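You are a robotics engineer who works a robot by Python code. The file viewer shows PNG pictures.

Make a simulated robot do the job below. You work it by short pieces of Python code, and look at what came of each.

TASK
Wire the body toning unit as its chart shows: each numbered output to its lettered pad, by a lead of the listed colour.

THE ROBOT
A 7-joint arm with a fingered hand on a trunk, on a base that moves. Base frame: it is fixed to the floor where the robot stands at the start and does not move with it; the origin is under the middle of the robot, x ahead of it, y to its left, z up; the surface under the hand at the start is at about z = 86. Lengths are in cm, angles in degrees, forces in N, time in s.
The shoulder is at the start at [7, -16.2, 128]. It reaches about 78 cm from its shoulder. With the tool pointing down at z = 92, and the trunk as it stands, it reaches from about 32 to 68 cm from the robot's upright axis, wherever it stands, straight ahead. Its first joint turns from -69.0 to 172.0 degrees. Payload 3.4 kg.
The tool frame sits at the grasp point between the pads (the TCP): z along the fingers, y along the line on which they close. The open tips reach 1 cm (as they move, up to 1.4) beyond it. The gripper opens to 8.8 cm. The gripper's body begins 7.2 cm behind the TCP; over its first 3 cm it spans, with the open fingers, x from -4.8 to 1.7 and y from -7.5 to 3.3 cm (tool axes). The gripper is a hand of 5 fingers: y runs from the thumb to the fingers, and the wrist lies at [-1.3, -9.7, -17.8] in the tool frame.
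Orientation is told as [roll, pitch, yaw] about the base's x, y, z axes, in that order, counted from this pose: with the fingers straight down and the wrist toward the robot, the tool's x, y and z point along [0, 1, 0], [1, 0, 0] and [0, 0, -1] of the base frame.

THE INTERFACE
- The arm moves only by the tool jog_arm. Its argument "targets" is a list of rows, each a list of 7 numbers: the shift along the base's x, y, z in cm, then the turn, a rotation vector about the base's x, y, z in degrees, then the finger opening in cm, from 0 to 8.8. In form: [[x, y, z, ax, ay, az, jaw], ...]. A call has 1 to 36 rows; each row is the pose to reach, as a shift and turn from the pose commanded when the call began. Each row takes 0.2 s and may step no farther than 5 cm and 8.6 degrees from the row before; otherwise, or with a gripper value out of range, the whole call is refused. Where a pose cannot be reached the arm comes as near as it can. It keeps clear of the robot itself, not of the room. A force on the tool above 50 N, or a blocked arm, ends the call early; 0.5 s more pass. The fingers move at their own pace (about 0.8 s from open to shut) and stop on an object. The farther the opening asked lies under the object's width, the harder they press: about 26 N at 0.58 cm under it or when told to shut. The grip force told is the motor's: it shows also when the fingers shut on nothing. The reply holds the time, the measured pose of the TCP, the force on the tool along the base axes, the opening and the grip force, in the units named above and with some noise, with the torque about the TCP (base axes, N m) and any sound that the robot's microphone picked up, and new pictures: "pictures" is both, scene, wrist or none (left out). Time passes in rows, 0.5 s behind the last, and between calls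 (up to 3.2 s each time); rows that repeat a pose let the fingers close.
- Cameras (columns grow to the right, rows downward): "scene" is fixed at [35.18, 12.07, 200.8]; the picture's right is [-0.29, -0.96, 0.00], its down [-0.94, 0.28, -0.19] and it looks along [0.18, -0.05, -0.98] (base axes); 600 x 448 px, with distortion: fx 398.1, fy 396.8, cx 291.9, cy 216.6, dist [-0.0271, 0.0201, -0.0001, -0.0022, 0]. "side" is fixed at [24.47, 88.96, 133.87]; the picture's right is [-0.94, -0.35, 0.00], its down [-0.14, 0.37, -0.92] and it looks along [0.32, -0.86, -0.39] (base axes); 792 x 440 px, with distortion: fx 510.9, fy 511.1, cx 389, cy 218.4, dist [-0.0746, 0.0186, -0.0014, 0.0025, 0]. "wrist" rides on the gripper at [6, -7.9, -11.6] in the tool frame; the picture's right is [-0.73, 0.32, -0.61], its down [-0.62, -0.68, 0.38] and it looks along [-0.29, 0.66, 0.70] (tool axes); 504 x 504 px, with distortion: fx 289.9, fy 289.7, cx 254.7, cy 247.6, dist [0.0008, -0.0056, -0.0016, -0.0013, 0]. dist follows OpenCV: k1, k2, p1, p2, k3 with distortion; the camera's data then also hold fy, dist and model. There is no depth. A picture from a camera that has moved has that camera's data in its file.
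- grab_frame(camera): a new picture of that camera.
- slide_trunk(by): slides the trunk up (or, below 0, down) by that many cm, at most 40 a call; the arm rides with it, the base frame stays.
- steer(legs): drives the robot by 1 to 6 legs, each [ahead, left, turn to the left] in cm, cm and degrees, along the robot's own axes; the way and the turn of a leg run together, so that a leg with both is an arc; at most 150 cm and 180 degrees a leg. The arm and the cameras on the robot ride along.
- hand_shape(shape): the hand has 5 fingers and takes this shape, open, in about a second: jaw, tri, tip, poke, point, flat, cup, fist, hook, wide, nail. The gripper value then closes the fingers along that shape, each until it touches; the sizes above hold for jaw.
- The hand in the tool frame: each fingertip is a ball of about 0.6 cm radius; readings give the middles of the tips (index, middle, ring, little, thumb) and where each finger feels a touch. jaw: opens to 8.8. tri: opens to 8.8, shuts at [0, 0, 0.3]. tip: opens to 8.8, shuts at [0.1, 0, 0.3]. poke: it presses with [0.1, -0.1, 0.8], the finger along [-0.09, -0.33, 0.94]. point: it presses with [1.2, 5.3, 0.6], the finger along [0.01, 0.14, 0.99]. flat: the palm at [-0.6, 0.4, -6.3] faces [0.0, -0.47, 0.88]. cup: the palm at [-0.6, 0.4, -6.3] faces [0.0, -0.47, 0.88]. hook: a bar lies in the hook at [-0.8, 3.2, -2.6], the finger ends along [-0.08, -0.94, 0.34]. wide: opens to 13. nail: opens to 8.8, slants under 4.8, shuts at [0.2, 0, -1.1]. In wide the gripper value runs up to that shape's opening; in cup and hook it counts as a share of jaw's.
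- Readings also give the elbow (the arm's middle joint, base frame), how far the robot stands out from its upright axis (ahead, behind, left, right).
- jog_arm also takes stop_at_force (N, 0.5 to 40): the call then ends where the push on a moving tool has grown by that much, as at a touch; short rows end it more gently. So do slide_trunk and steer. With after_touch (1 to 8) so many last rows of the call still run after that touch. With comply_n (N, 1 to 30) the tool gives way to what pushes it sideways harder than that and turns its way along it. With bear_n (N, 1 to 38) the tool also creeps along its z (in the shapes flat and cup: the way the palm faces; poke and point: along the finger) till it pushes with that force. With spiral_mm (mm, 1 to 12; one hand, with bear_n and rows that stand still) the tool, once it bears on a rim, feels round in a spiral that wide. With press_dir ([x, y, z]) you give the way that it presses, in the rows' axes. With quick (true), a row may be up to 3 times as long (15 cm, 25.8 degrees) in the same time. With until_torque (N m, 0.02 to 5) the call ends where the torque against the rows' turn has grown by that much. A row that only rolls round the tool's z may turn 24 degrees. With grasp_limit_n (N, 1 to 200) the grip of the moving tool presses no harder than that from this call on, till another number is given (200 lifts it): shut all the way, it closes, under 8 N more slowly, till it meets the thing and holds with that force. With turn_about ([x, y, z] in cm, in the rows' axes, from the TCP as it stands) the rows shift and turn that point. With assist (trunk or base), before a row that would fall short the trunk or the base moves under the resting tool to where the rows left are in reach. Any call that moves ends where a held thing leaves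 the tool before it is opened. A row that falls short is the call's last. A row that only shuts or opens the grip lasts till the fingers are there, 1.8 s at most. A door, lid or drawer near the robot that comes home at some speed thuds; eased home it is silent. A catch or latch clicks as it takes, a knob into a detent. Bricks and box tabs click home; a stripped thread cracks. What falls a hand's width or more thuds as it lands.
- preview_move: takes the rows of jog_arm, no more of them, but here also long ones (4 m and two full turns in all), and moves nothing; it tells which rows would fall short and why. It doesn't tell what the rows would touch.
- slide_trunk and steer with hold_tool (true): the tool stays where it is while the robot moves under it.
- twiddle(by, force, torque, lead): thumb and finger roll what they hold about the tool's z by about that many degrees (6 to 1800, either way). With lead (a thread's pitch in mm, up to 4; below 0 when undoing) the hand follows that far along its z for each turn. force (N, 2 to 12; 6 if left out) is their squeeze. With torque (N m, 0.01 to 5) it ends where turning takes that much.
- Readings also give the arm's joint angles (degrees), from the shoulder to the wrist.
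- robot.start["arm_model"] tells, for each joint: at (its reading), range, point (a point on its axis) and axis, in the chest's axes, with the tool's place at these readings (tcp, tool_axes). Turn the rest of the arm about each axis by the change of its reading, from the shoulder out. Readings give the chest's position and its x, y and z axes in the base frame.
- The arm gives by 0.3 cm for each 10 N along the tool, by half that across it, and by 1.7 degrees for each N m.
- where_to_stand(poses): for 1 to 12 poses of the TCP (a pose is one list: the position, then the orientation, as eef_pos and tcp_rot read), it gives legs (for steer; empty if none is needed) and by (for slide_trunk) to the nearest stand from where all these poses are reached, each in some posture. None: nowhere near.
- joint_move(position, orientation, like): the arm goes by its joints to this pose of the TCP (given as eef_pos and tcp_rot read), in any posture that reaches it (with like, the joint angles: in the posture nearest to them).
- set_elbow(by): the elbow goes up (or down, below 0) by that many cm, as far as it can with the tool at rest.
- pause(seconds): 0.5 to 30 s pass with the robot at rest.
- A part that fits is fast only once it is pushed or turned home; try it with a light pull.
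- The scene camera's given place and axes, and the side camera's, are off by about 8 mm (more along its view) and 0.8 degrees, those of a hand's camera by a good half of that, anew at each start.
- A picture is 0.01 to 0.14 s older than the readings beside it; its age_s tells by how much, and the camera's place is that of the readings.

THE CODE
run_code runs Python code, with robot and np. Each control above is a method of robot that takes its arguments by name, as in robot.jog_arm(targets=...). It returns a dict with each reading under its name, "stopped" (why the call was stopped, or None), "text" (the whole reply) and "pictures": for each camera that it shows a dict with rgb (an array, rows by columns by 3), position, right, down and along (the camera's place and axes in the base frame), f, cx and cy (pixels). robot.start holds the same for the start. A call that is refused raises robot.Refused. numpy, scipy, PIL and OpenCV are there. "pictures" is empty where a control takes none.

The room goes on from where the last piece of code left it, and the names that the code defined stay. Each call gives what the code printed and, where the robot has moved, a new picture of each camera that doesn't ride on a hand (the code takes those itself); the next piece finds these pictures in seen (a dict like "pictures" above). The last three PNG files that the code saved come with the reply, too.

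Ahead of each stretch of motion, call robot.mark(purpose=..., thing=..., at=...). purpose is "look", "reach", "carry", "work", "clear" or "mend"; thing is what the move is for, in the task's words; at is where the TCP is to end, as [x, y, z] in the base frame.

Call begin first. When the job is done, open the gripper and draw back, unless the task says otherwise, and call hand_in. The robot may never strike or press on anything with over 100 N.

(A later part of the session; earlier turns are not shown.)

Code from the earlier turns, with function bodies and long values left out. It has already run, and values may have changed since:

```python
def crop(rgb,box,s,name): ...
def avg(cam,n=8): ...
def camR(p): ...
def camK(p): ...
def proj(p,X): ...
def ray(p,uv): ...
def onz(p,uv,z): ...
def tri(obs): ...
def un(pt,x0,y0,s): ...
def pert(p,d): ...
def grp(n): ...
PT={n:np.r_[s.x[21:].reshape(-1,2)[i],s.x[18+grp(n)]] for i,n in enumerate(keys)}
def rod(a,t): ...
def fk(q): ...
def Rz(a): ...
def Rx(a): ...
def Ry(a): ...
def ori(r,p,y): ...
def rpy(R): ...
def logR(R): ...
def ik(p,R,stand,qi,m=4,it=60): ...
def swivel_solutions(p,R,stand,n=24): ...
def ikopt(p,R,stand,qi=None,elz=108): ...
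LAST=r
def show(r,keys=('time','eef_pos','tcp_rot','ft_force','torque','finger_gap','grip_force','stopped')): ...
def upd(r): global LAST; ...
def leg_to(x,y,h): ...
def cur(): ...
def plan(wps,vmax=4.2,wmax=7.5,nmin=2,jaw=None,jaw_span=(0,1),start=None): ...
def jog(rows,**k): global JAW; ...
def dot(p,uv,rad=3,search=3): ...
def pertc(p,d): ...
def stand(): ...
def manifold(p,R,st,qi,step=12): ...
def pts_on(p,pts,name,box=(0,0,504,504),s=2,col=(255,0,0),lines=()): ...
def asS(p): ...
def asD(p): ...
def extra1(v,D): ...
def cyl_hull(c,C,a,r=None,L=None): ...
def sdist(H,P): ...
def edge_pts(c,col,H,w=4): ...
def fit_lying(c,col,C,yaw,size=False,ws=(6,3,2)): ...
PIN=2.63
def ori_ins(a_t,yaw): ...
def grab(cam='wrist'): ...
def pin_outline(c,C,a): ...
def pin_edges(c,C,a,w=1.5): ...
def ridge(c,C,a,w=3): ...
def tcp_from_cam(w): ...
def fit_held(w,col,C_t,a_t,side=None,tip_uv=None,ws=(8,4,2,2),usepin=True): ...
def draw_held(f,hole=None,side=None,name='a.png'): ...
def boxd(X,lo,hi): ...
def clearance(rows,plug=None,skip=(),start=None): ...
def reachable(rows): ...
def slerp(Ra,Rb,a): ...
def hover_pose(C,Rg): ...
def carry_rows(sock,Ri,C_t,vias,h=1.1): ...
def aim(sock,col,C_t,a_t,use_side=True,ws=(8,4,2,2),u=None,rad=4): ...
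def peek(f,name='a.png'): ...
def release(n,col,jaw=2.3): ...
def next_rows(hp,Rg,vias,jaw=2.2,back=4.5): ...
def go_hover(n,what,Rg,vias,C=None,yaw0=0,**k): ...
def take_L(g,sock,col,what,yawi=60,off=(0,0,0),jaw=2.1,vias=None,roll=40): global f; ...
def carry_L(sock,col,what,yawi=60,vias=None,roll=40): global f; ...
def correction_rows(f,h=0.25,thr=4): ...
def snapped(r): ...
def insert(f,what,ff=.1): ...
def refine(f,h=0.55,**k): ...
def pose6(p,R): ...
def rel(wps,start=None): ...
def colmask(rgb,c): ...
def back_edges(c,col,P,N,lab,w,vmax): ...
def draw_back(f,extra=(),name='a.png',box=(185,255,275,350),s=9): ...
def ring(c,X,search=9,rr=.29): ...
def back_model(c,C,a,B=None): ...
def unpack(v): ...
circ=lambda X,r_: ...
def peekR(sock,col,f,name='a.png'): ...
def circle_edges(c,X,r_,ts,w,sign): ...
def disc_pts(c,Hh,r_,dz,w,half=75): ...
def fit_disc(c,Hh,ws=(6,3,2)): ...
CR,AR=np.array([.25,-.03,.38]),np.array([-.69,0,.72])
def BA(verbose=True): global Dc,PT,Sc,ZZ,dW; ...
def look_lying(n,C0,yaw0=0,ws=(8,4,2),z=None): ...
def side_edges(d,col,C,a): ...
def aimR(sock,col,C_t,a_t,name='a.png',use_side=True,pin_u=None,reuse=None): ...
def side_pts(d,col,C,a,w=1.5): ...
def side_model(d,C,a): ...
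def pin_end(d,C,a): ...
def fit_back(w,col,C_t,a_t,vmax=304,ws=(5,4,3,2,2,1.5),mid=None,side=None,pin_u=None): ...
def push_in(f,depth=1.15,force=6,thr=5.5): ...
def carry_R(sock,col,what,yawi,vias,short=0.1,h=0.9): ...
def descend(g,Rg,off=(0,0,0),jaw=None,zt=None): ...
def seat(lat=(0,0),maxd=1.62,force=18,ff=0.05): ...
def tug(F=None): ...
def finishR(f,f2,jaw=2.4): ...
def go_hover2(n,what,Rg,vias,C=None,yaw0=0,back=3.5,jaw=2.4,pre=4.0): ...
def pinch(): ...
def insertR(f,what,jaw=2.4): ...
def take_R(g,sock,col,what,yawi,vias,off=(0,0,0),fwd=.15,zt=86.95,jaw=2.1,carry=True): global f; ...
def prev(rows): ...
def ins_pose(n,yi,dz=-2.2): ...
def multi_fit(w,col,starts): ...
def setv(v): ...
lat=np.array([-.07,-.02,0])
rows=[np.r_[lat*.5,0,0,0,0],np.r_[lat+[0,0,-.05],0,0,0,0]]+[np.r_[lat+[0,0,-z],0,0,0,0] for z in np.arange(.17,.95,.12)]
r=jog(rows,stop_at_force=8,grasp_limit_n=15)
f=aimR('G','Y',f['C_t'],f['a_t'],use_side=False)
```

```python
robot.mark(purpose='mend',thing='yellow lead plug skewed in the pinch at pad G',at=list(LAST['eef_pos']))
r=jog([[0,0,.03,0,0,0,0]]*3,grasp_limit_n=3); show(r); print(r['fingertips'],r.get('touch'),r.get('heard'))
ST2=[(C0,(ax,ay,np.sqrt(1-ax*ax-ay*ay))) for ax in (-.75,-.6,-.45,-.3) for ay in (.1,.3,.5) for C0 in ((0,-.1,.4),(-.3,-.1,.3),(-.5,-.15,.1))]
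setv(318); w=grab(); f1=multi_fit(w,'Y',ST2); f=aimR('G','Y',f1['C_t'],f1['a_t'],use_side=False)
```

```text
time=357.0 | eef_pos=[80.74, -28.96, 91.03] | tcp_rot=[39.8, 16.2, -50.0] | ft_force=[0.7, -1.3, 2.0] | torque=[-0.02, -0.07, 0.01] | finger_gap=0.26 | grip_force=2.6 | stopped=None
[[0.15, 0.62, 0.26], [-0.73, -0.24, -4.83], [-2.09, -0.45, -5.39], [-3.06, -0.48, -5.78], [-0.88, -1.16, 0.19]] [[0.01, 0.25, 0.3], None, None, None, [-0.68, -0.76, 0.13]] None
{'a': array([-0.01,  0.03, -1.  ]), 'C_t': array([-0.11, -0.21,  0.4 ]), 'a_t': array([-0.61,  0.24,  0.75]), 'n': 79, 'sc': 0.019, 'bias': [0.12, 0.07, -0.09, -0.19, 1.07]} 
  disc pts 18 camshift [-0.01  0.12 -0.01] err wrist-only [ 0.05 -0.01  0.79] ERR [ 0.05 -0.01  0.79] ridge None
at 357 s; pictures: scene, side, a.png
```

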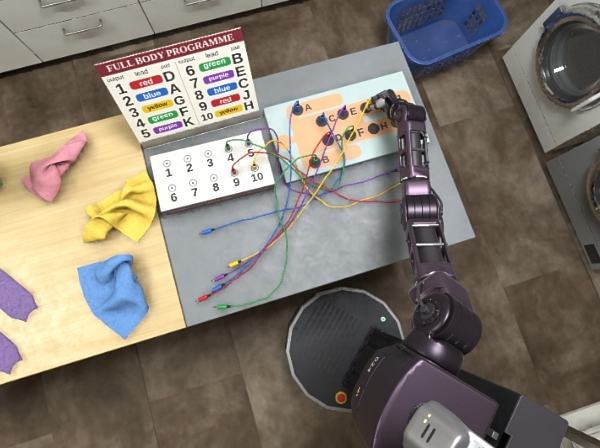

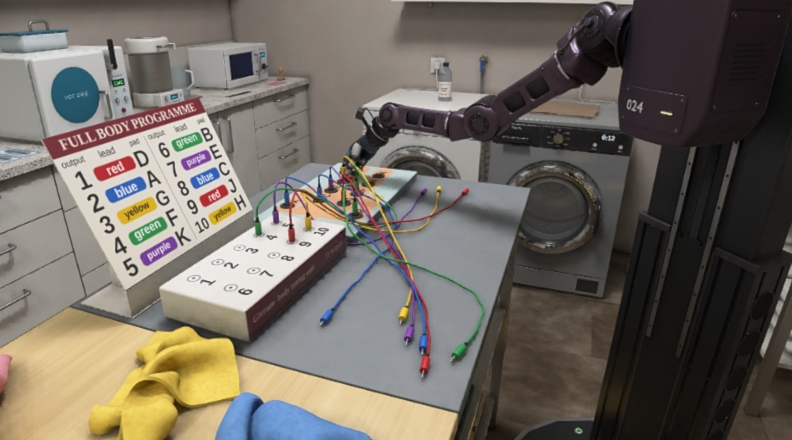

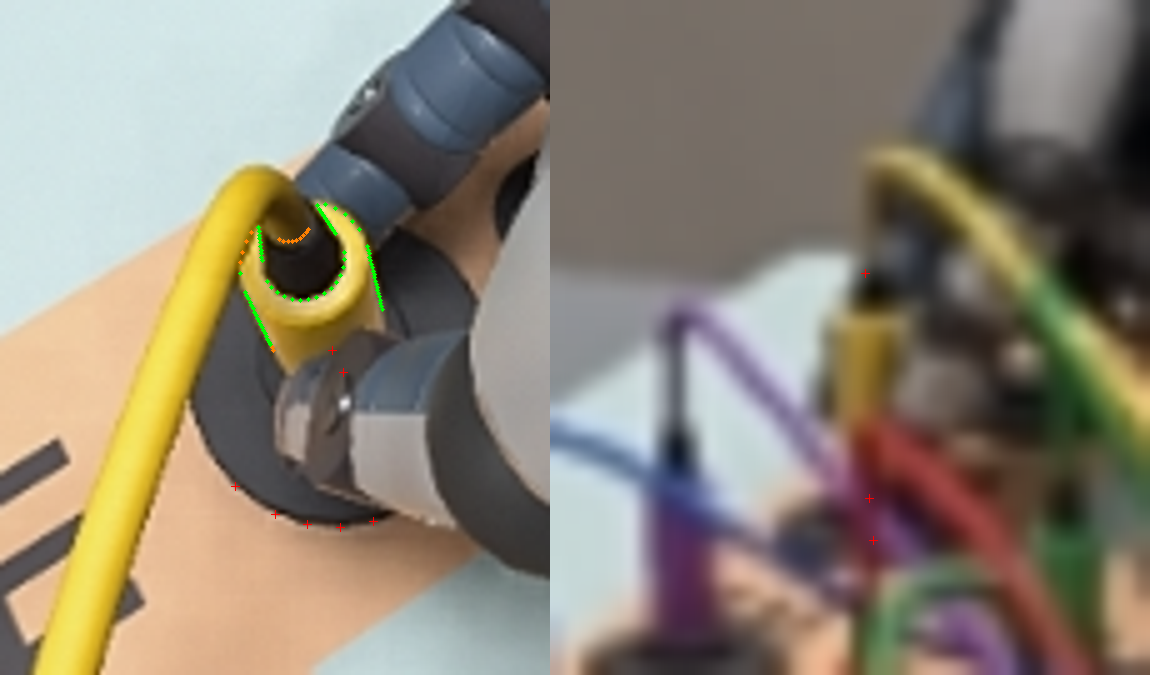

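```python
a_t=AR/np.linalg.norm(AR); Ri=ori_ins(a_t,-50); p,R=cur(); pc,Rc=tcp_from_cam(f['w'])
Cn=f['C'].copy(); Ct=np.array([.03,-.08,.28])-.25*a_t
d=(Cn-Ri@Ct)-pc; rv=np.degrees(logR(Ri@R.T)); print(d,rv)
rows=[np.r_[0,0,0,0,0,0,1.8],np.r_[0,0,.03,0,0,0,1.8]]+[np.r_[(d+[0,0,.05])*a,rv*a,1.8] for a in (.25,.6,.9,1)]
if reachable(rows):
    r=jog(rows); show(r); print(r['fingertips'],r.get('touch'),r.get('heard'))
    setv(308); f=aimR('G','Y',Ct,a_t,use_side=False)
```

```text
[-0.18  0.14 -0.37] [ -9.86 -13.44  -0.56]
time=359.4 | eef_pos=[80.52, -28.66, 90.78] | tcp_rot=[43.2, 0.0, -49.8] | ft_force=[-1.5, 0.8, 0.2] | torque=[0.0, -0.01, -0.01] | finger_gap=1.73 | grip_force=0.0 | stopped=None
[[-0.05, 1.47, 0.46], [-0.73, -0.3, -4.03], [-2.11, -0.61, -4.67], [-2.96, -0.75, -5.24], [0.03, -1.48, 0.23]] None None
{'a': array([ 0.04, -0.07, -1.  ]), 'C_t': array([ 0.26, -0.1 ,  0.26]), 'a_t': array([-0.7 ,  0.08,  0.71]), 'n': 72, 'sc': 0.009, 'bias': [0.05, -0.1, -0.07, 0.06, 0.34]} 
  disc pts 24 camshift [ 0.01  0.07 -0.01] err wrist-only [-0.2   0.09  0.82] ERR [-0.2   0.09  0.82] ridge None
at 359 s; pictures: scene, side, a.png
```

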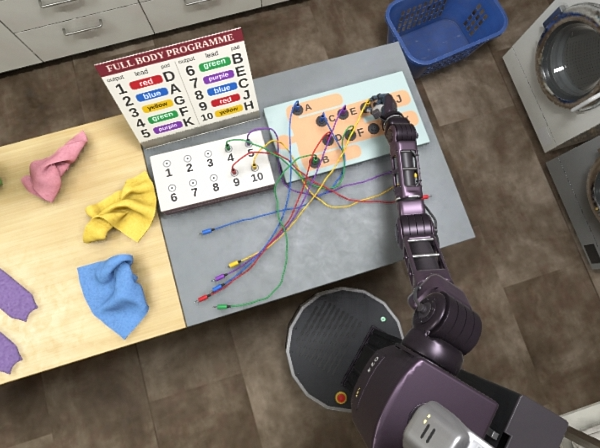

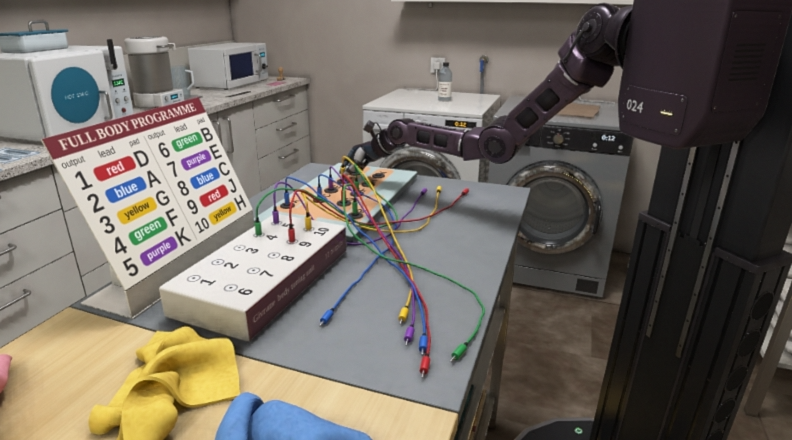

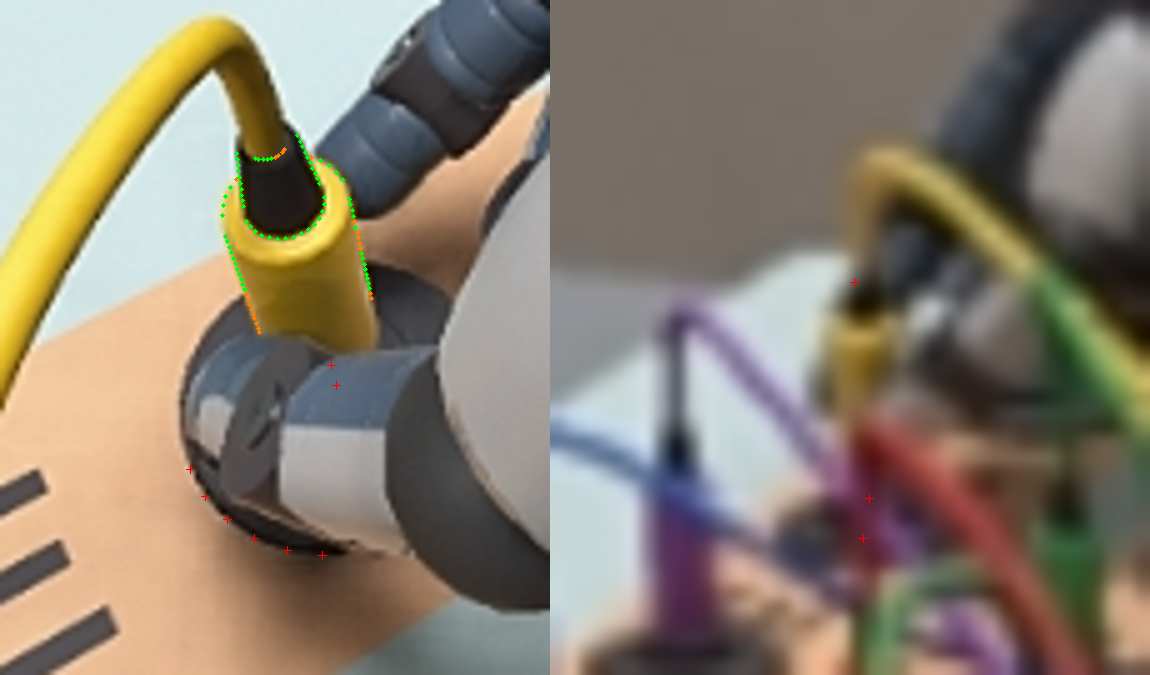

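```python
robot.mark(purpose='work',thing='yellow lead plug into pad G',at=[80.55,-28.65,90.2])
R=cur()[1]; h=np.r_[R[:2,2],0]; h/=np.linalg.norm(h)
r=jog([np.r_[h*.06,0,0,0,0]]*2,grasp_limit_n=13); show(r); a,b=np.array(r['fingertips'][0]),np.array(r['fingertips'][4]); print(r.get('touch'),a,b)
if abs(a[0]-b[0])<.3 and abs(a[2]-b[2])<.35:
    r=seat((0,0),maxd=1.85,force=21); print(r['fingertips'])
    if snapped(r) and tug(): release('G','Y',2.4)
f=aimR('G','Y',f['C_t'],f['a_t'],use_side=False)
```

```text
time=360.9 | eef_pos=[80.66, -28.69, 90.86] | tcp_rot=[43.2, 0.1, -49.8] | ft_force=[-0.4, -0.1, 0.6] | torque=[-0.01, 0.03, 0.06] | finger_gap=0.84 | grip_force=5.6 | stopped=None
[[-0.06, 0.48, 0.31], None, None, None, [0.14, -0.83, 0.34]] [0.11 0.95 0.28] [-0.01 -1.16  0.24]
time=363.7 | eef_pos=[81.28, -28.38, 90.63] | tcp_rot=[44.0, -0.9, -49.9] | ft_force=[5.1, 4.9, 1.1] | torque=[-0.08, -0.07, -0.01] | finger_gap=0.47 | grip_force=26.3 | stopped=stopped in row 12: the force on the tool changed by as much as was asked; the commanded pose now lies on the row's line, as far along as the tool got
heard None
[[0.29, -0.02, -0.01], [-0.64, -0.18, -4.89], [-2.12, -0.31, -5.51], [-3.08, -0.56, -5.9], [0.63, -0.03, -0.11]]
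{'a': array([ 0.53, -0.18, -0.83]), 'C_t': array([ 0.92, -0.21, -0.48]), 'a_t': array([-0.38,  0.46,  0.8 ]), 'n': 34, 'sc': 0.004, 'bias': [0.04, -0.36, 0.07, 0.02, 1.69]} 
  disc pts 40 camshift [0.02 0.03 0.  ] err wrist-only [-2.11 -0.09 -0.48] ERR [-2.11 -0.09 -0.48] ridge None
at 364 s; pictures: scene, side, a.png
```

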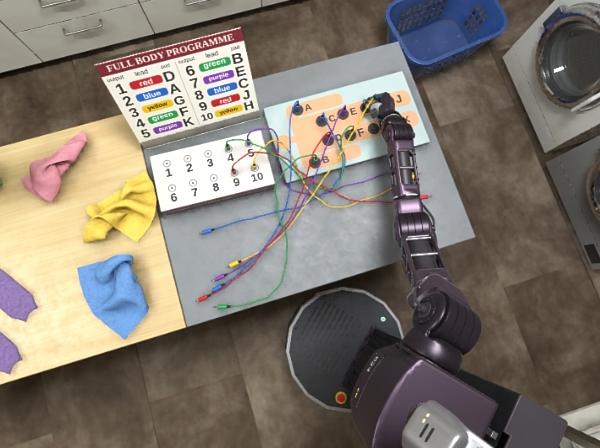

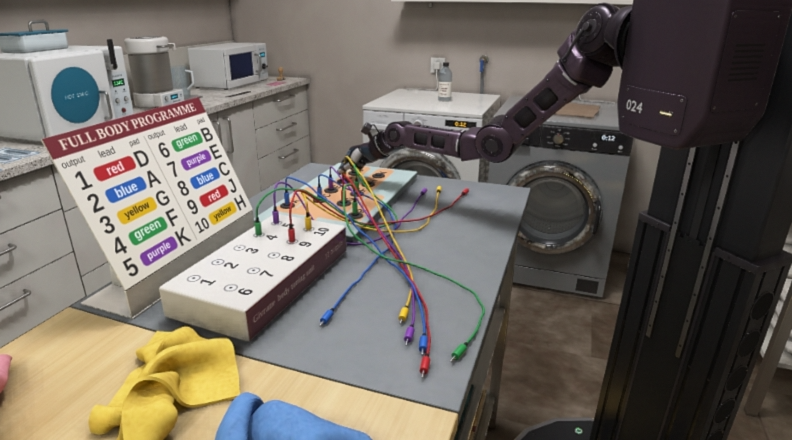

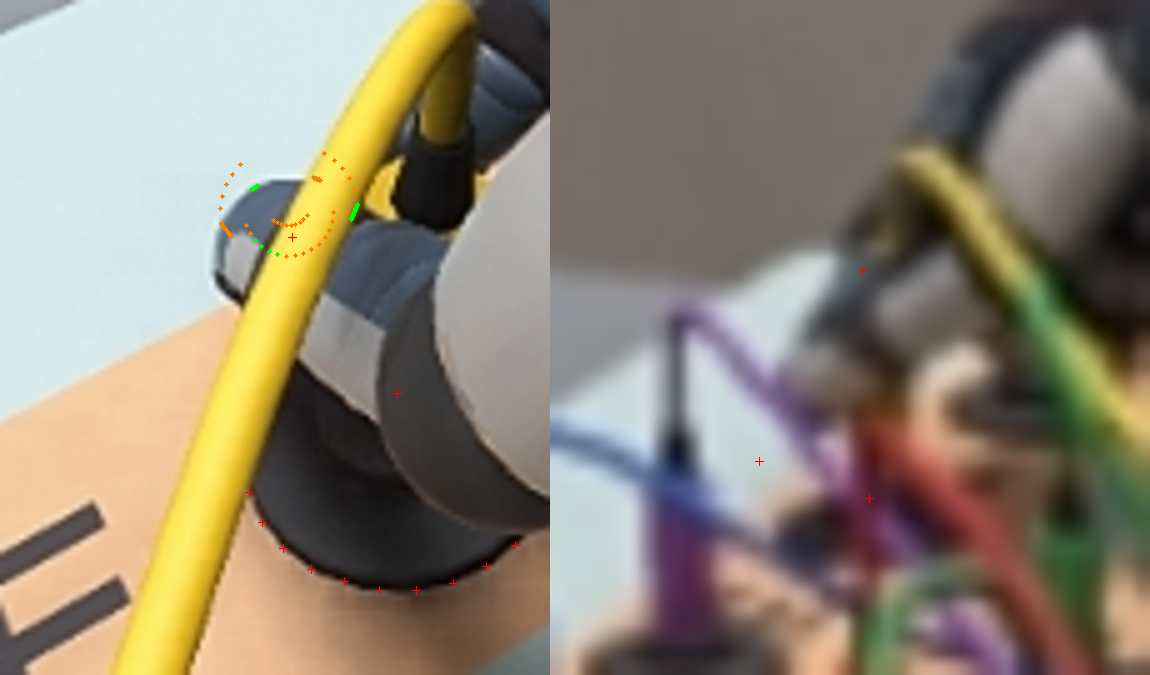

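```python
robot.mark(purpose='mend',thing='yellow lead plug at pad G slid out of the pinch',at=[80.7,-28.65,90.8])
r=jog([[0,0,0,0,0,0,2.2]]*2+[[0,0,0,0,0,0,2.2]]); show(r); print(r['fingertips'],r.get('touch'),r.get('heard'))
ST3=[(C0,(ax,ay,np.sqrt(1-ax*ax-ay*ay))) for ax in (-.8,-.7,-.55) for ay in (-.1,.1,.3) for C0 in ((.2,-.1,.2),(-.1,-.1,0),(-.3,-.1,-.3),(.1,-.1,-.3))]
w=grab(); f1=multi_fit(w,'Y',ST3); f=aimR('G','Y',f1['C_t'],f1['a_t'],use_side=False)
```

```text
time=366.4 | eef_pos=[81.35, -28.26, 90.6] | tcp_rot=[44.0, -0.8, -49.9] | ft_force=[1.2, -0.7, 0.2] | torque=[0.02, 0.0, 0.0] | finger_gap=2.21 | grip_force=0.1 | stopped=None
[[0.0, 1.61, 0.25], [-0.71, -0.41, -3.93], [-2.06, -0.64, -4.61], [-3.13, -0.68, -5.25], [-0.06, -1.72, 0.15]] None None
{'a': array([ 0.5 , -0.15, -0.85]), 'C_t': array([ 0.09,  0.08, -0.78]), 'a_t': array([-0.39,  0.43,  0.81]), 'n': 70, 'sc': -0.026, 'bias': [0.06, 0.02, -0.33, -0.13, None]} 
  disc pts 7 camshift [0. 0. 0.] err wrist-only [-1.66  0.47 -0.09] ERR [-1.66  0.47 -0.09] ridge None
at 366 s; pictures: scene, side, a.png
```

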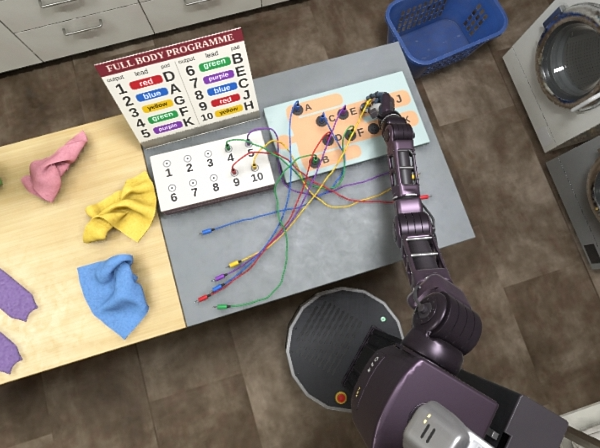

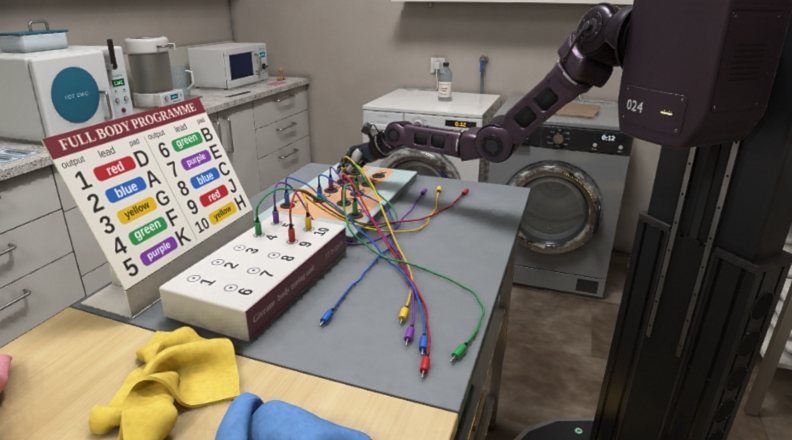

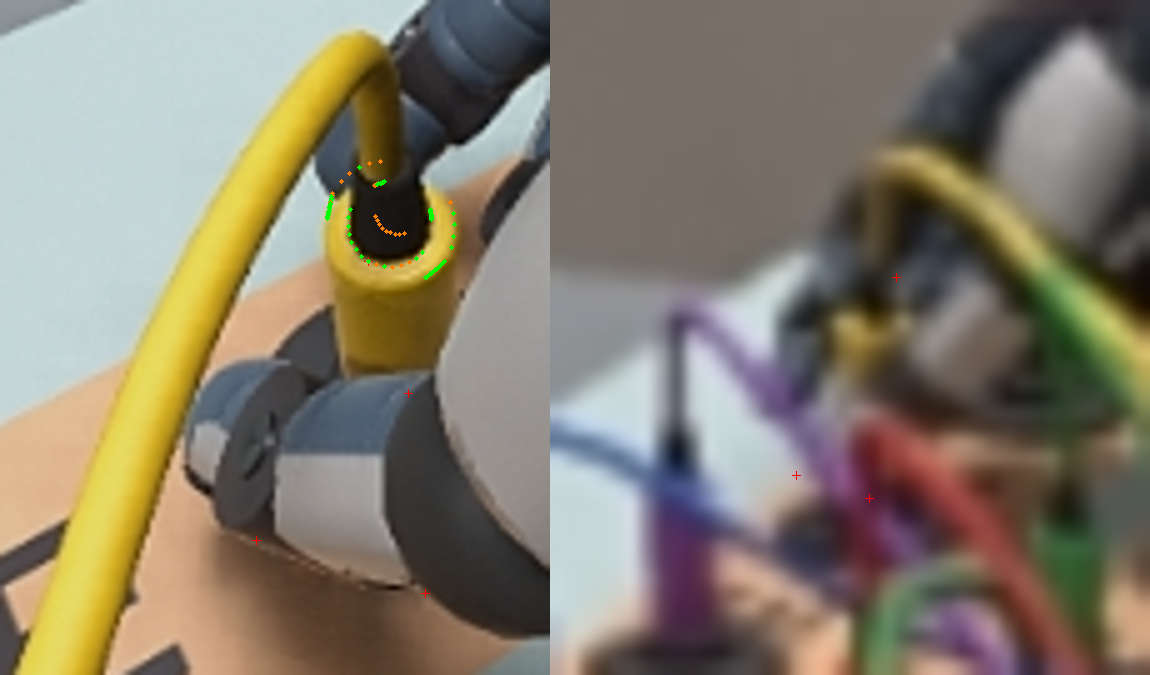

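```python
w=grab(); pc,Rc=tcp_from_cam(w); a0=np.array([.03,-.04,-1.]); a0/=np.linalg.norm(a0); C0=PT['G']+[0,0,-.8]-a0*PIN
Ct0=Rc.T@(C0-pc); at0=Rc.T@a0; print(Ct0,at0)
f1=fit_back(w,'Y',Ct0,at0,vmax=322,mid=Ct0); print(f1['n'],f1['a'],f1['C'],f1['C_t'],f1['a_t'],f1['bias'],PT['G']-f1['tip'])
im=draw_back(f1,list(proj(f1['c'],[PT['G'],f1['tip']])),'a.png',(175,250,285,385),6)
```

```text
[-0.41 -0.33 -0.57] [-0.7   0.04  0.72]
77 [ 0.13 -0.03 -0.99] [ 80.51 -28.41  90.95] [-0.27 -0.27 -0.71] [-0.63  0.09  0.77] [-0.09, 0.08, -0.01, 0.04, -0.0] [-0.31  0.02  0.58]
at 366 s; pictures: a.png
```

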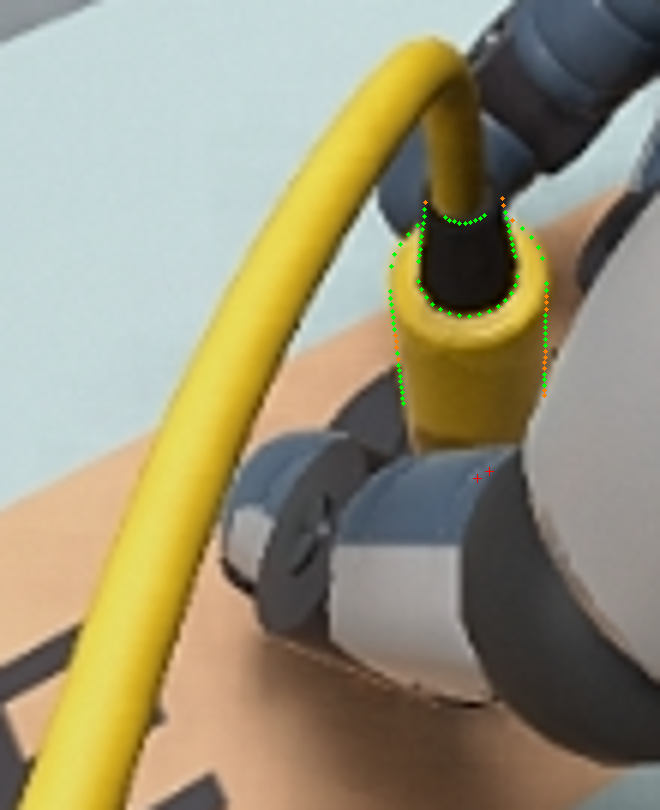

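```python
p,R=cur(); Ri=ori_ins(a_t,-50); pm=(p+pc)/2; d=np.array([80.42,-28.77,90.72])-pm; rv=np.degrees(logR(Ri@R.T)); print(p,pc,d,rv)
r=jog([np.r_[d*a,rv*a,j] for a,j in ((.3,2.2),(.7,2.2),(.95,1.8),(1,1.8))]); show(r); print(r['fingertips'],r.get('touch'))
setv(310); f=aimR('G','Y',np.array([.33,-.1,.28]),a_t,use_side=False); print(f['C']-PT['G'],f['C_t']@[.72,0,.69])
```

```text
[ 81.35 -28.26  90.6 ] [ 81.22 -28.18  90.63] [-0.86 -0.55  0.1 ] [ 0.47  0.68 -0.1 ]
time=367.8 | eef_pos=[80.22, -29.14, 90.63] | tcp_rot=[43.7, 0.4, -49.9] | ft_force=[0.0, 0.2, 0.4] | torque=[-0.01, -0.01, -0.01] | finger_gap=1.65 | grip_force=0.1 | stopped=None
[[0.05, 1.36, 0.27], [-0.68, -0.34, -3.8], [-2.06, -0.64, -4.61], [-3.05, -0.7, -5.17], [-0.01, -1.64, 0.33]] None
{'a': array([ 0.06, -0.03, -1.  ]), 'C_t': array([ 0.61, -0.25,  0.3 ]), 'a_t': array([-0.67,  0.07,  0.74]), 'n': 78, 'sc': 0.006, 'bias': [0.02, 0.02, -0.08, 0.01, 0.44]} 
  disc pts 21 camshift [-0.01  0.05 -0.01] err wrist-only [-0.14  0.04  0.76] ERR [-0.14  0.04  0.76] ridge None
[-0.02  0.03  1.86] 0.6467060894229546
at 368 s; pictures: scene, side, a.png
```

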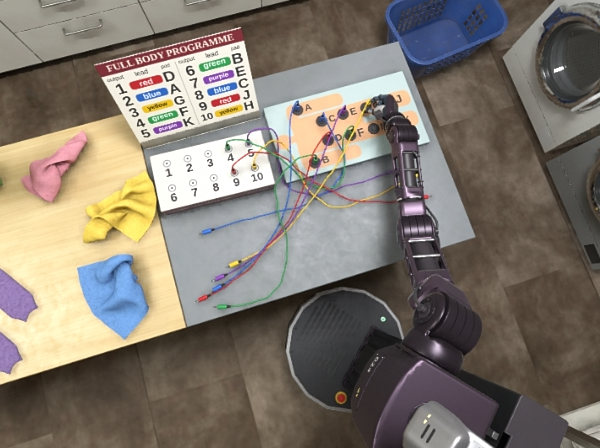

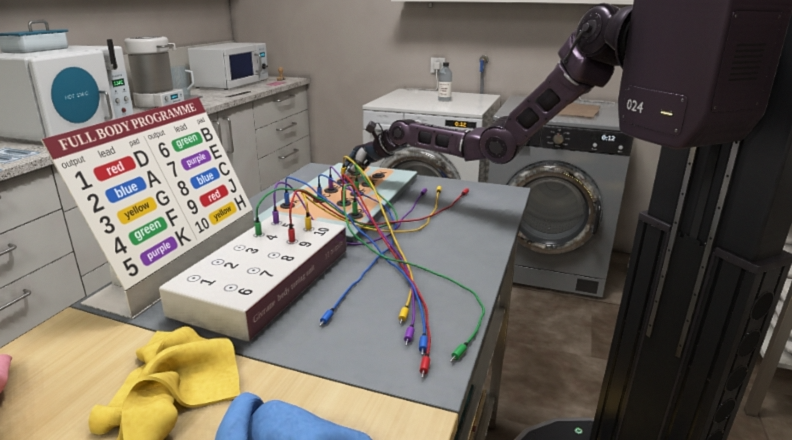

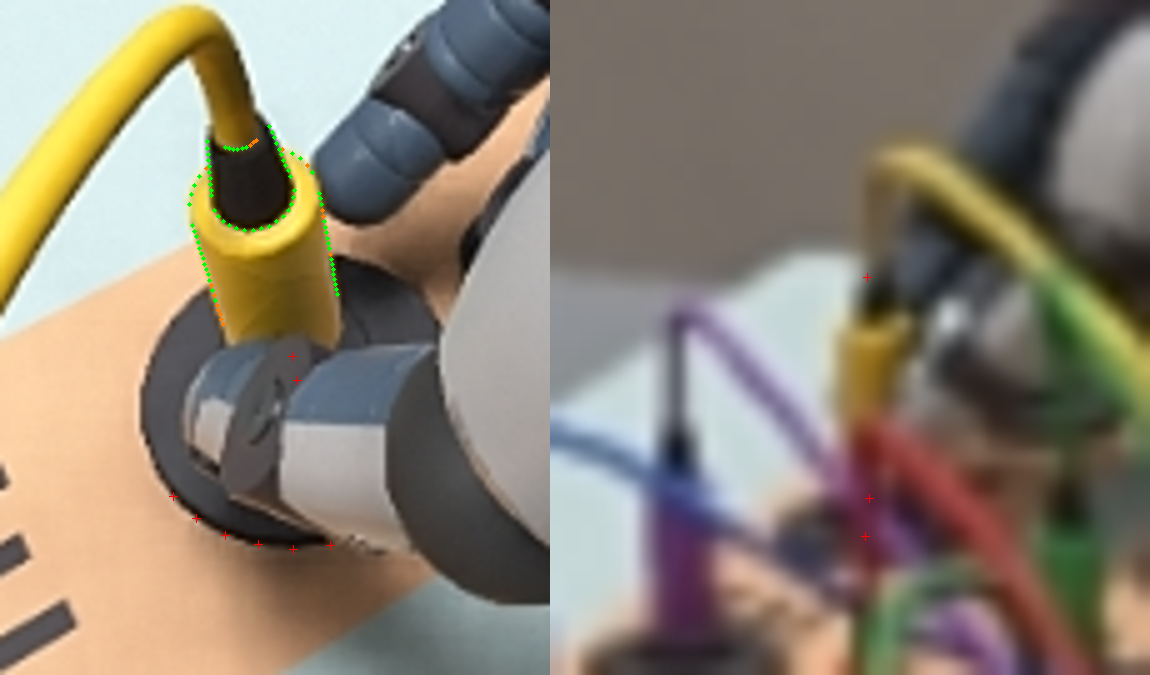

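```python
R=cur()[1]; h=np.r_[R[:2,2],0]; h/=np.linalg.norm(h); d=h*.19-R[:,1]*.12+[0,0,.1]
r=jog([np.r_[d*.7,0,0,0,1.8],np.r_[d,0,0,0,1.8],np.r_[d,0,0,0,1.8]]); show(r)
f=aimR('G','Y',np.array([.4,-.1,.28]),a_t,use_side=False); nC=f['C_t']@[.72,0,.69]; print(f['C']-PT['G'],nC)
if .38<nC<.52:
    r=jog([[0,0,0,0,0,0,0]]*2,grasp_limit_n=13); show(r); print(r['fingertips'],r.get('touch'))
    setv(304); f=aimR('G','Y',f['C_t'],f['a_t'],use_side=False); print(f['C']-PT['G'],f['C_t']@[.72,0,.69])
```

```text
time=368.6 | eef_pos=[80.41, -28.97, 90.82] | tcp_rot=[43.7, 0.4, -49.9] | ft_force=[-0.3, 0.5, 0.0] | torque=[0.03, 0.01, 0.01] | finger_gap=1.71 | grip_force=0.0 | stopped=None
{'a': array([ 0.05, -0.03, -1.  ]), 'C_t': array([ 0.37, -0.14,  0.28]), 'a_t': array([-0.67,  0.06,  0.74]), 'n': 82, 'sc': 0.006, 'bias': [0.07, -0.01, -0.05, 0.05, 0.5]} 
  disc pts 23 camshift [ 0.03  0.12 -0.01] err wrist-only [-0.14  0.05  0.8 ] ERR [-0.14  0.05  0.8 ] ridge None
[-0.    0.01  1.83] 0.4616241424739355
time=370.1 | eef_pos=[80.14, -28.9, 90.58] | tcp_rot=[43.6, 0.6, -50.0] | ft_force=[-3.9, 2.3, -0.6] | torque=[0.02, 0.09, 0.03] | finger_gap=0.68 | grip_force=13.3 | stopped=None
[[0.79, 0.83, 0.31], [-0.74, -0.28, -4.66], [-2.11, -0.58, -5.06], [-3.07, -0.78, -5.62], [0.0, -1.0, 0.32]] [[0.55, 0.47, 0.36], None, None, None, [0.05, -0.68, 0.39]]
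{'a': array([ 0.03, -0.09, -1.  ]), 'C_t': array([ 0.71, -0.11,  0.14]), 'a_t': array([-0.71,  0.1 ,  0.7 ]), 'n': 80, 'sc': -0.01, 'bias': [0.04, 0.04, -0.12, -0.07, 0.44]} 
  disc pts 31 camshift [-0.07  0.04 -0.05] err wrist-only [-0.02  0.04  0.48] ERR [-0.02  0.04  0.48] ridge None
[-0.07  0.19  2.14] 0.6075495651000324
at 370 s; pictures: scene, side, a.png
```

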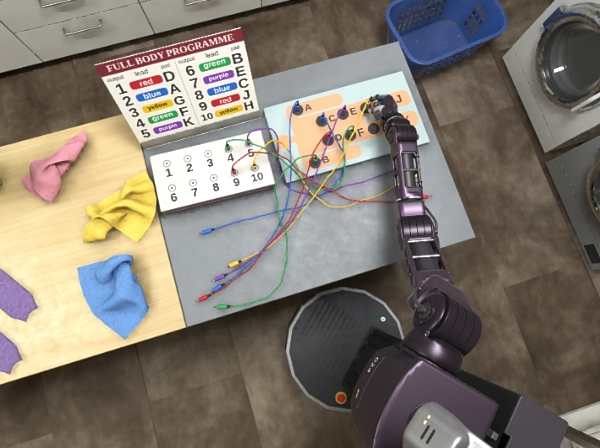

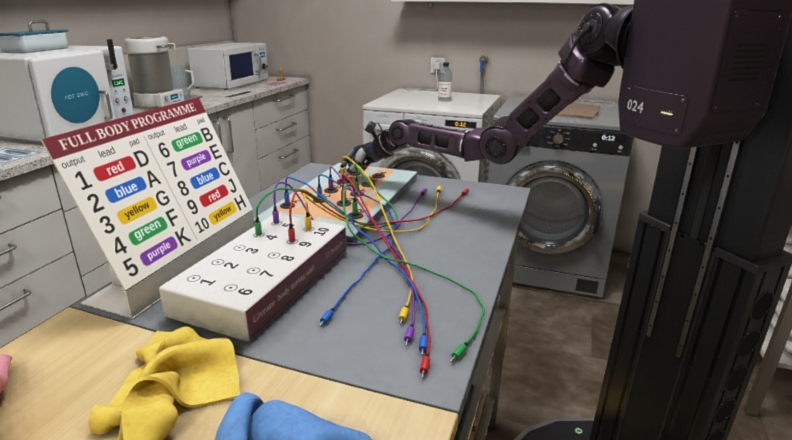

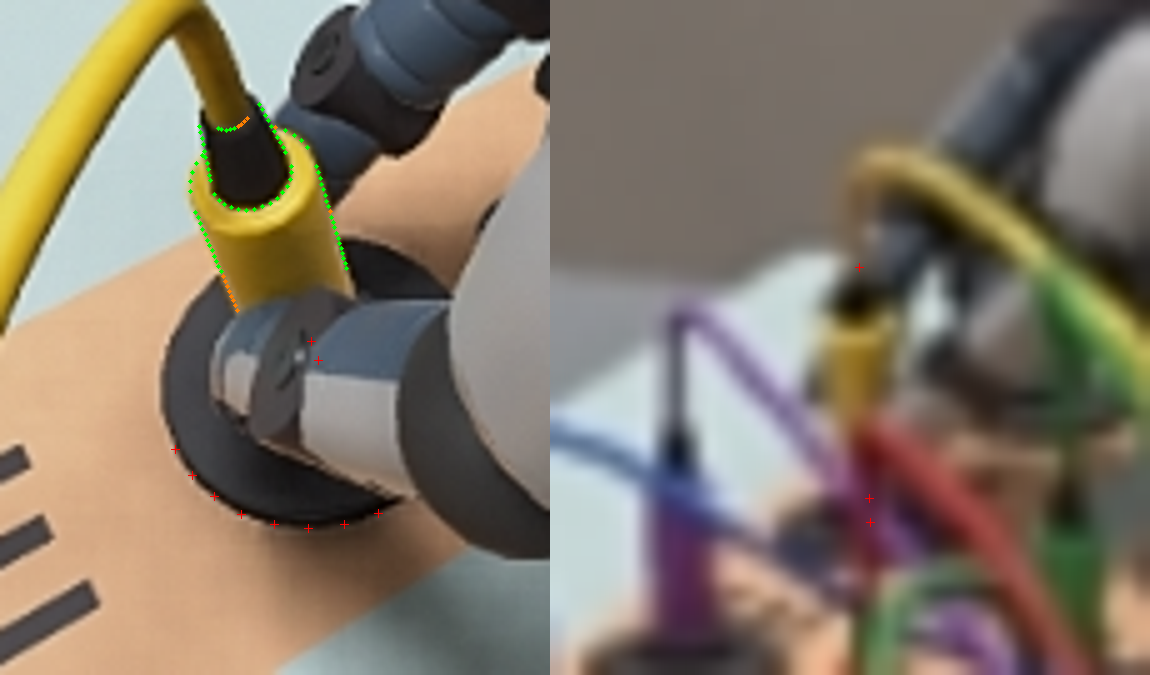

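```python
R=cur()[1]; h=np.r_[R[:2,2],0]; h/=np.linalg.norm(h); d=h*.07-R[:,1]*.03
r=jog([np.r_[0,0,0,0,0,0,1.6],np.r_[d*.5,0,0,0,1.6],np.r_[d,0,0,0,1.6]]); show(r); print(r['fingertips'],r.get('touch'))
setv(310)
for k in range(2):
    f=aimR('G','Y',np.array([.35,-.1,.28]),a_t,use_side=False); nC=f['C_t']@[.72,0,.69]; print(f['C']-PT['G'],nC)
```

```text
time=372.3 | eef_pos=[80.26, -28.77, 90.8] | tcp_rot=[43.8, 0.3, -49.9] | ft_force=[-0.4, 0.3, -0.2] | torque=[0.03, 0.0, 0.04] | finger_gap=1.57 | grip_force=0.2 | stopped=None
[[0.03, 1.45, 0.3], [-0.74, -0.35, -4.06], [-2.09, -0.53, -4.72], [-3.11, -0.71, -5.24], [0.06, -1.49, 0.35]] None
{'a': array([ 0.03, -0.04, -1.  ]), 'C_t': array([ 0.46, -0.09,  0.18]), 'a_t': array([-0.69,  0.06,  0.72]), 'n': 81, 'sc': -0.002, 'bias': [0.06, -0.0, -0.08, -0.03, 0.53]} 
  disc pts 22 camshift [0.03 0.05 0.  ] err wrist-only [0.01 0.01 0.56] ERR [0.01 0.01 0.56] ridge None
[-0.09  0.09  2.07] 0.4529306695751491
{'a': array([ 0.03, -0.04, -1.  ]), 'C_t': array([ 0.46, -0.09,  0.18]), 'a_t': array([-0.69,  0.06,  0.72]), 'n': 80, 'sc': -0.002, 'bias': [0.07, 0.0, -0.09, -0.03, 0.52]} 
  disc pts 22 camshift [0.03 0.05 0.  ] err wrist-only [0.01 0.01 0.56] ERR [0.01 0.01 0.56] ridge None
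[-0.09  0.09  2.07] 0.45265945502042965
at 372 s; pictures: scene, side, a.png
```

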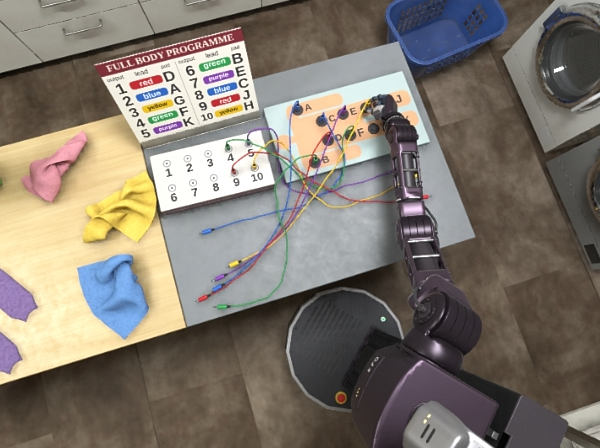

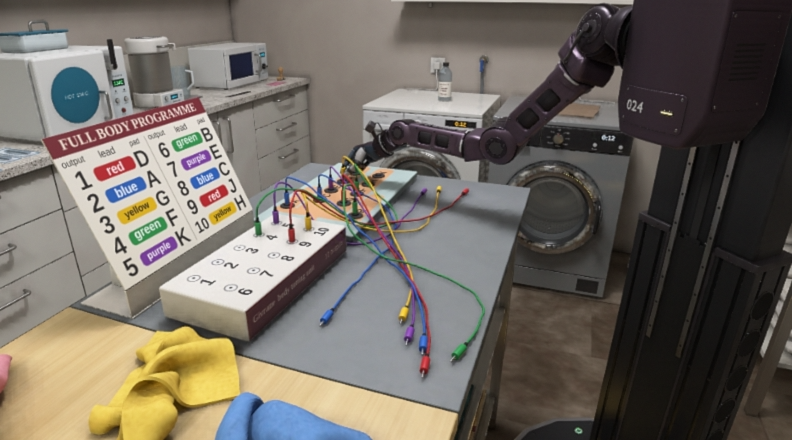

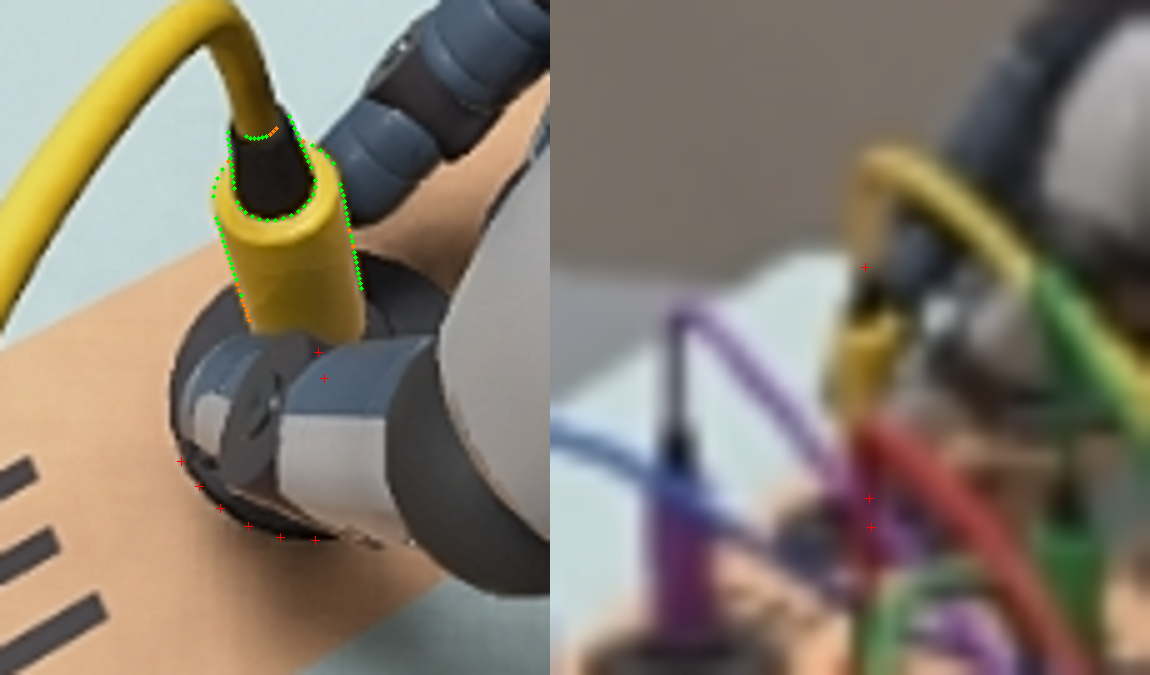

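```python
d=h*.08+R[:,1]*.06+[0,0,.03]
r=jog([np.r_[d,0,0,0,1.6],np.r_[d,0,0,0,1.6]])
r=jog([[0,0,0,0,0,0,0]]*2,grasp_limit_n=6); show(r); print(r['fingertips'],r.get('touch'))
setv(304); f=aimR('G','Y',f['C_t'],f['a_t'],use_side=False); print(f['C']-PT['G'],f['C_t']@[.72,0,.69])
```

```text
time=374.4 | eef_pos=[80.33, -28.82, 90.71] | tcp_rot=[43.8, 0.3, -49.9] | ft_force=[-0.6, 1.6, -0.3] | torque=[-0.02, -0.02, -0.02] | finger_gap=0.9 | grip_force=5.7 | stopped=None
[[0.11, 1.08, 0.37], [-0.71, -0.26, -4.39], [-1.96, -0.55, -5.09], [-2.98, -0.55, -5.55], [0.05, -1.07, 0.18]] [[-0.02, 0.54, 0.27], None, None, None, [0.11, -0.72, 0.31]]
{'a': array([ 0.01,  0.03, -1.  ]), 'C_t': array([ 0.37, -0.  ,  0.05]), 'a_t': array([-0.68, -0.01,  0.74]), 'n': 77, 'sc': -0.008, 'bias': [-0.0, -0.01, -0.12, -0.06, 0.29]} 
  disc pts 32 camshift [-0.02 -0.02 -0.01] err wrist-only [-0.01  0.02  0.62] ERR [-0.01  0.02  0.62] ridge None
[-0.01 -0.09  2.01] 0.29887738772324535
at 374 s; pictures: scene, side, a.png
```

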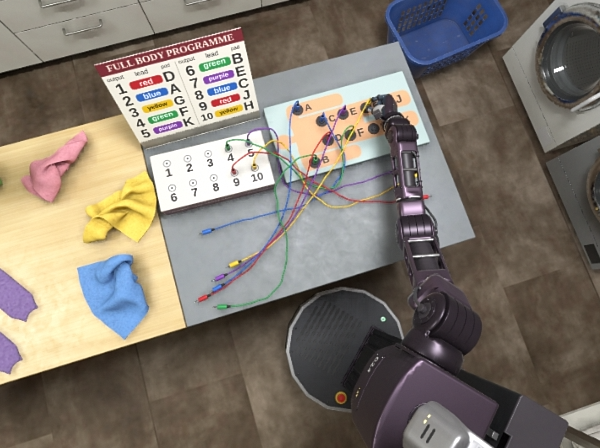

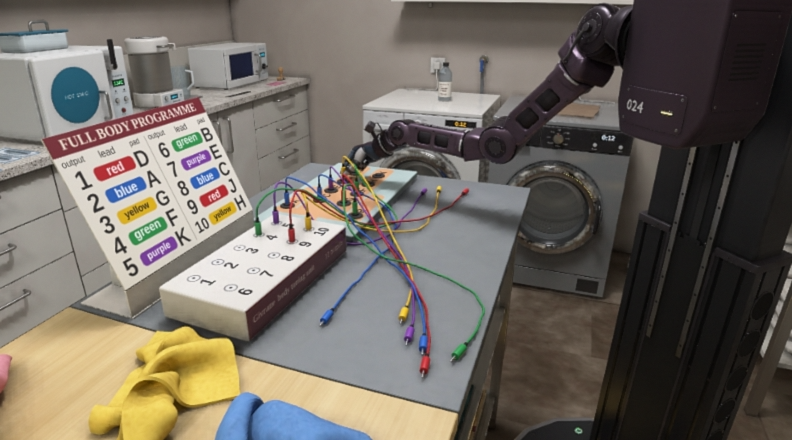

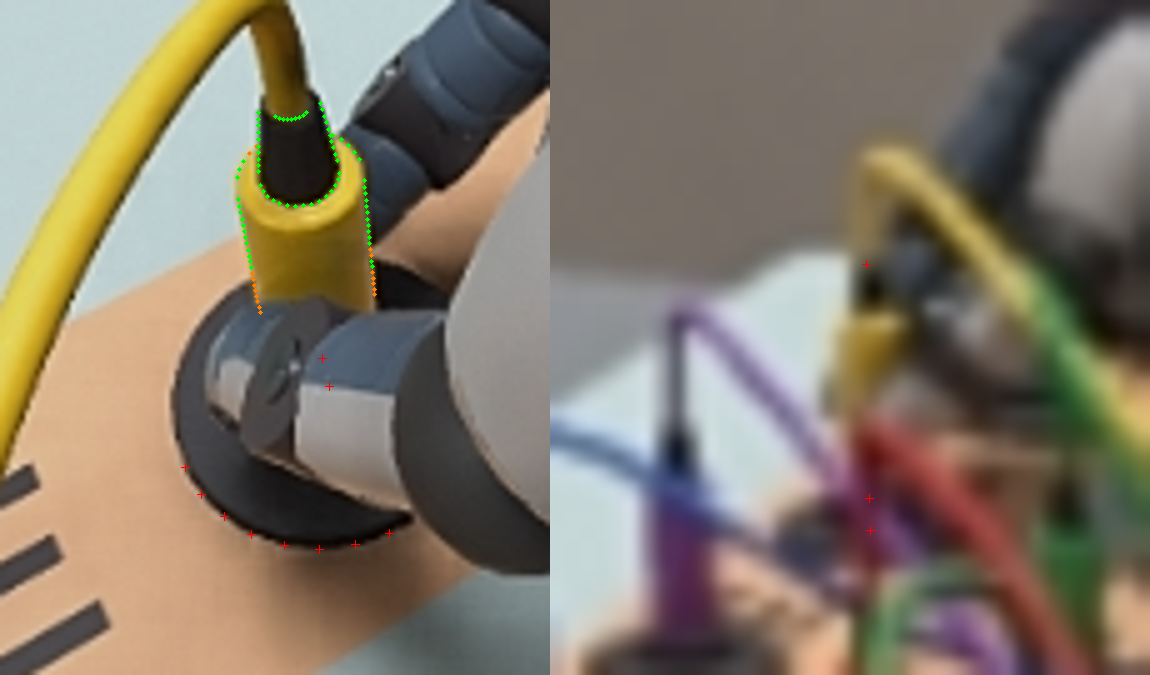

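```python
robot.mark(purpose='work',thing='yellow lead plug into pad G',at=[80.4,-28.8,90.1])
lat=np.array([0,.04,0])
rows=[np.r_[lat*.5,0,0,0,0],np.r_[lat+[0,0,-.08],0,0,0,0]]+[np.r_[lat+[0,0,-z],0,0,0,0] for z in np.arange(.22,1.0,.14)]
r=jog(rows,stop_at_force=12,grasp_limit_n=13); show(r); print(r['fingertips'],r.get('touch'),r.get('heard'))
f=aimR('G','Y',f['C_t'],f['a_t'],use_side=False); print(f['C']-PT['G'],f['C_t']@[.72,0,.69])
```

```text
time=376.3 | eef_pos=[80.56, -28.8, 90.41] | tcp_rot=[44.2, 0.1, -49.8] | ft_force=[-1.3, 0.3, 6.4] | torque=[-0.01, 0.01, 0.03] | finger_gap=0.75 | grip_force=13.0 | stopped=None
[[0.04, 0.88, 0.3], [-0.74, -0.11, -4.82], [-2.18, -0.39, -5.51], [-3.18, -0.5, -5.92], [0.23, -1.07, 0.31]] [[0.12, 0.57, 0.31], None, None, None, [0.14, -0.71, 0.26]] None
{'a': array([-0.03, -0.  , -1.  ]), 'C_t': array([ 0.54,  0.  , -0.05]), 'a_t': array([-0.72, -0.02,  0.7 ]), 'n': 83, 'sc': -0.008, 'bias': [0.04, -0.06, -0.1, -0.02, 0.18]} 
  disc pts 33 camshift [-0.02  0.02 -0.02] err wrist-only [-0.01  0.05  0.79] ERR [-0.01  0.05  0.79] ridge None
[ 0.1  -0.05  1.83] 0.353912431783263
at 376 s; pictures: scene, side, a.png
```

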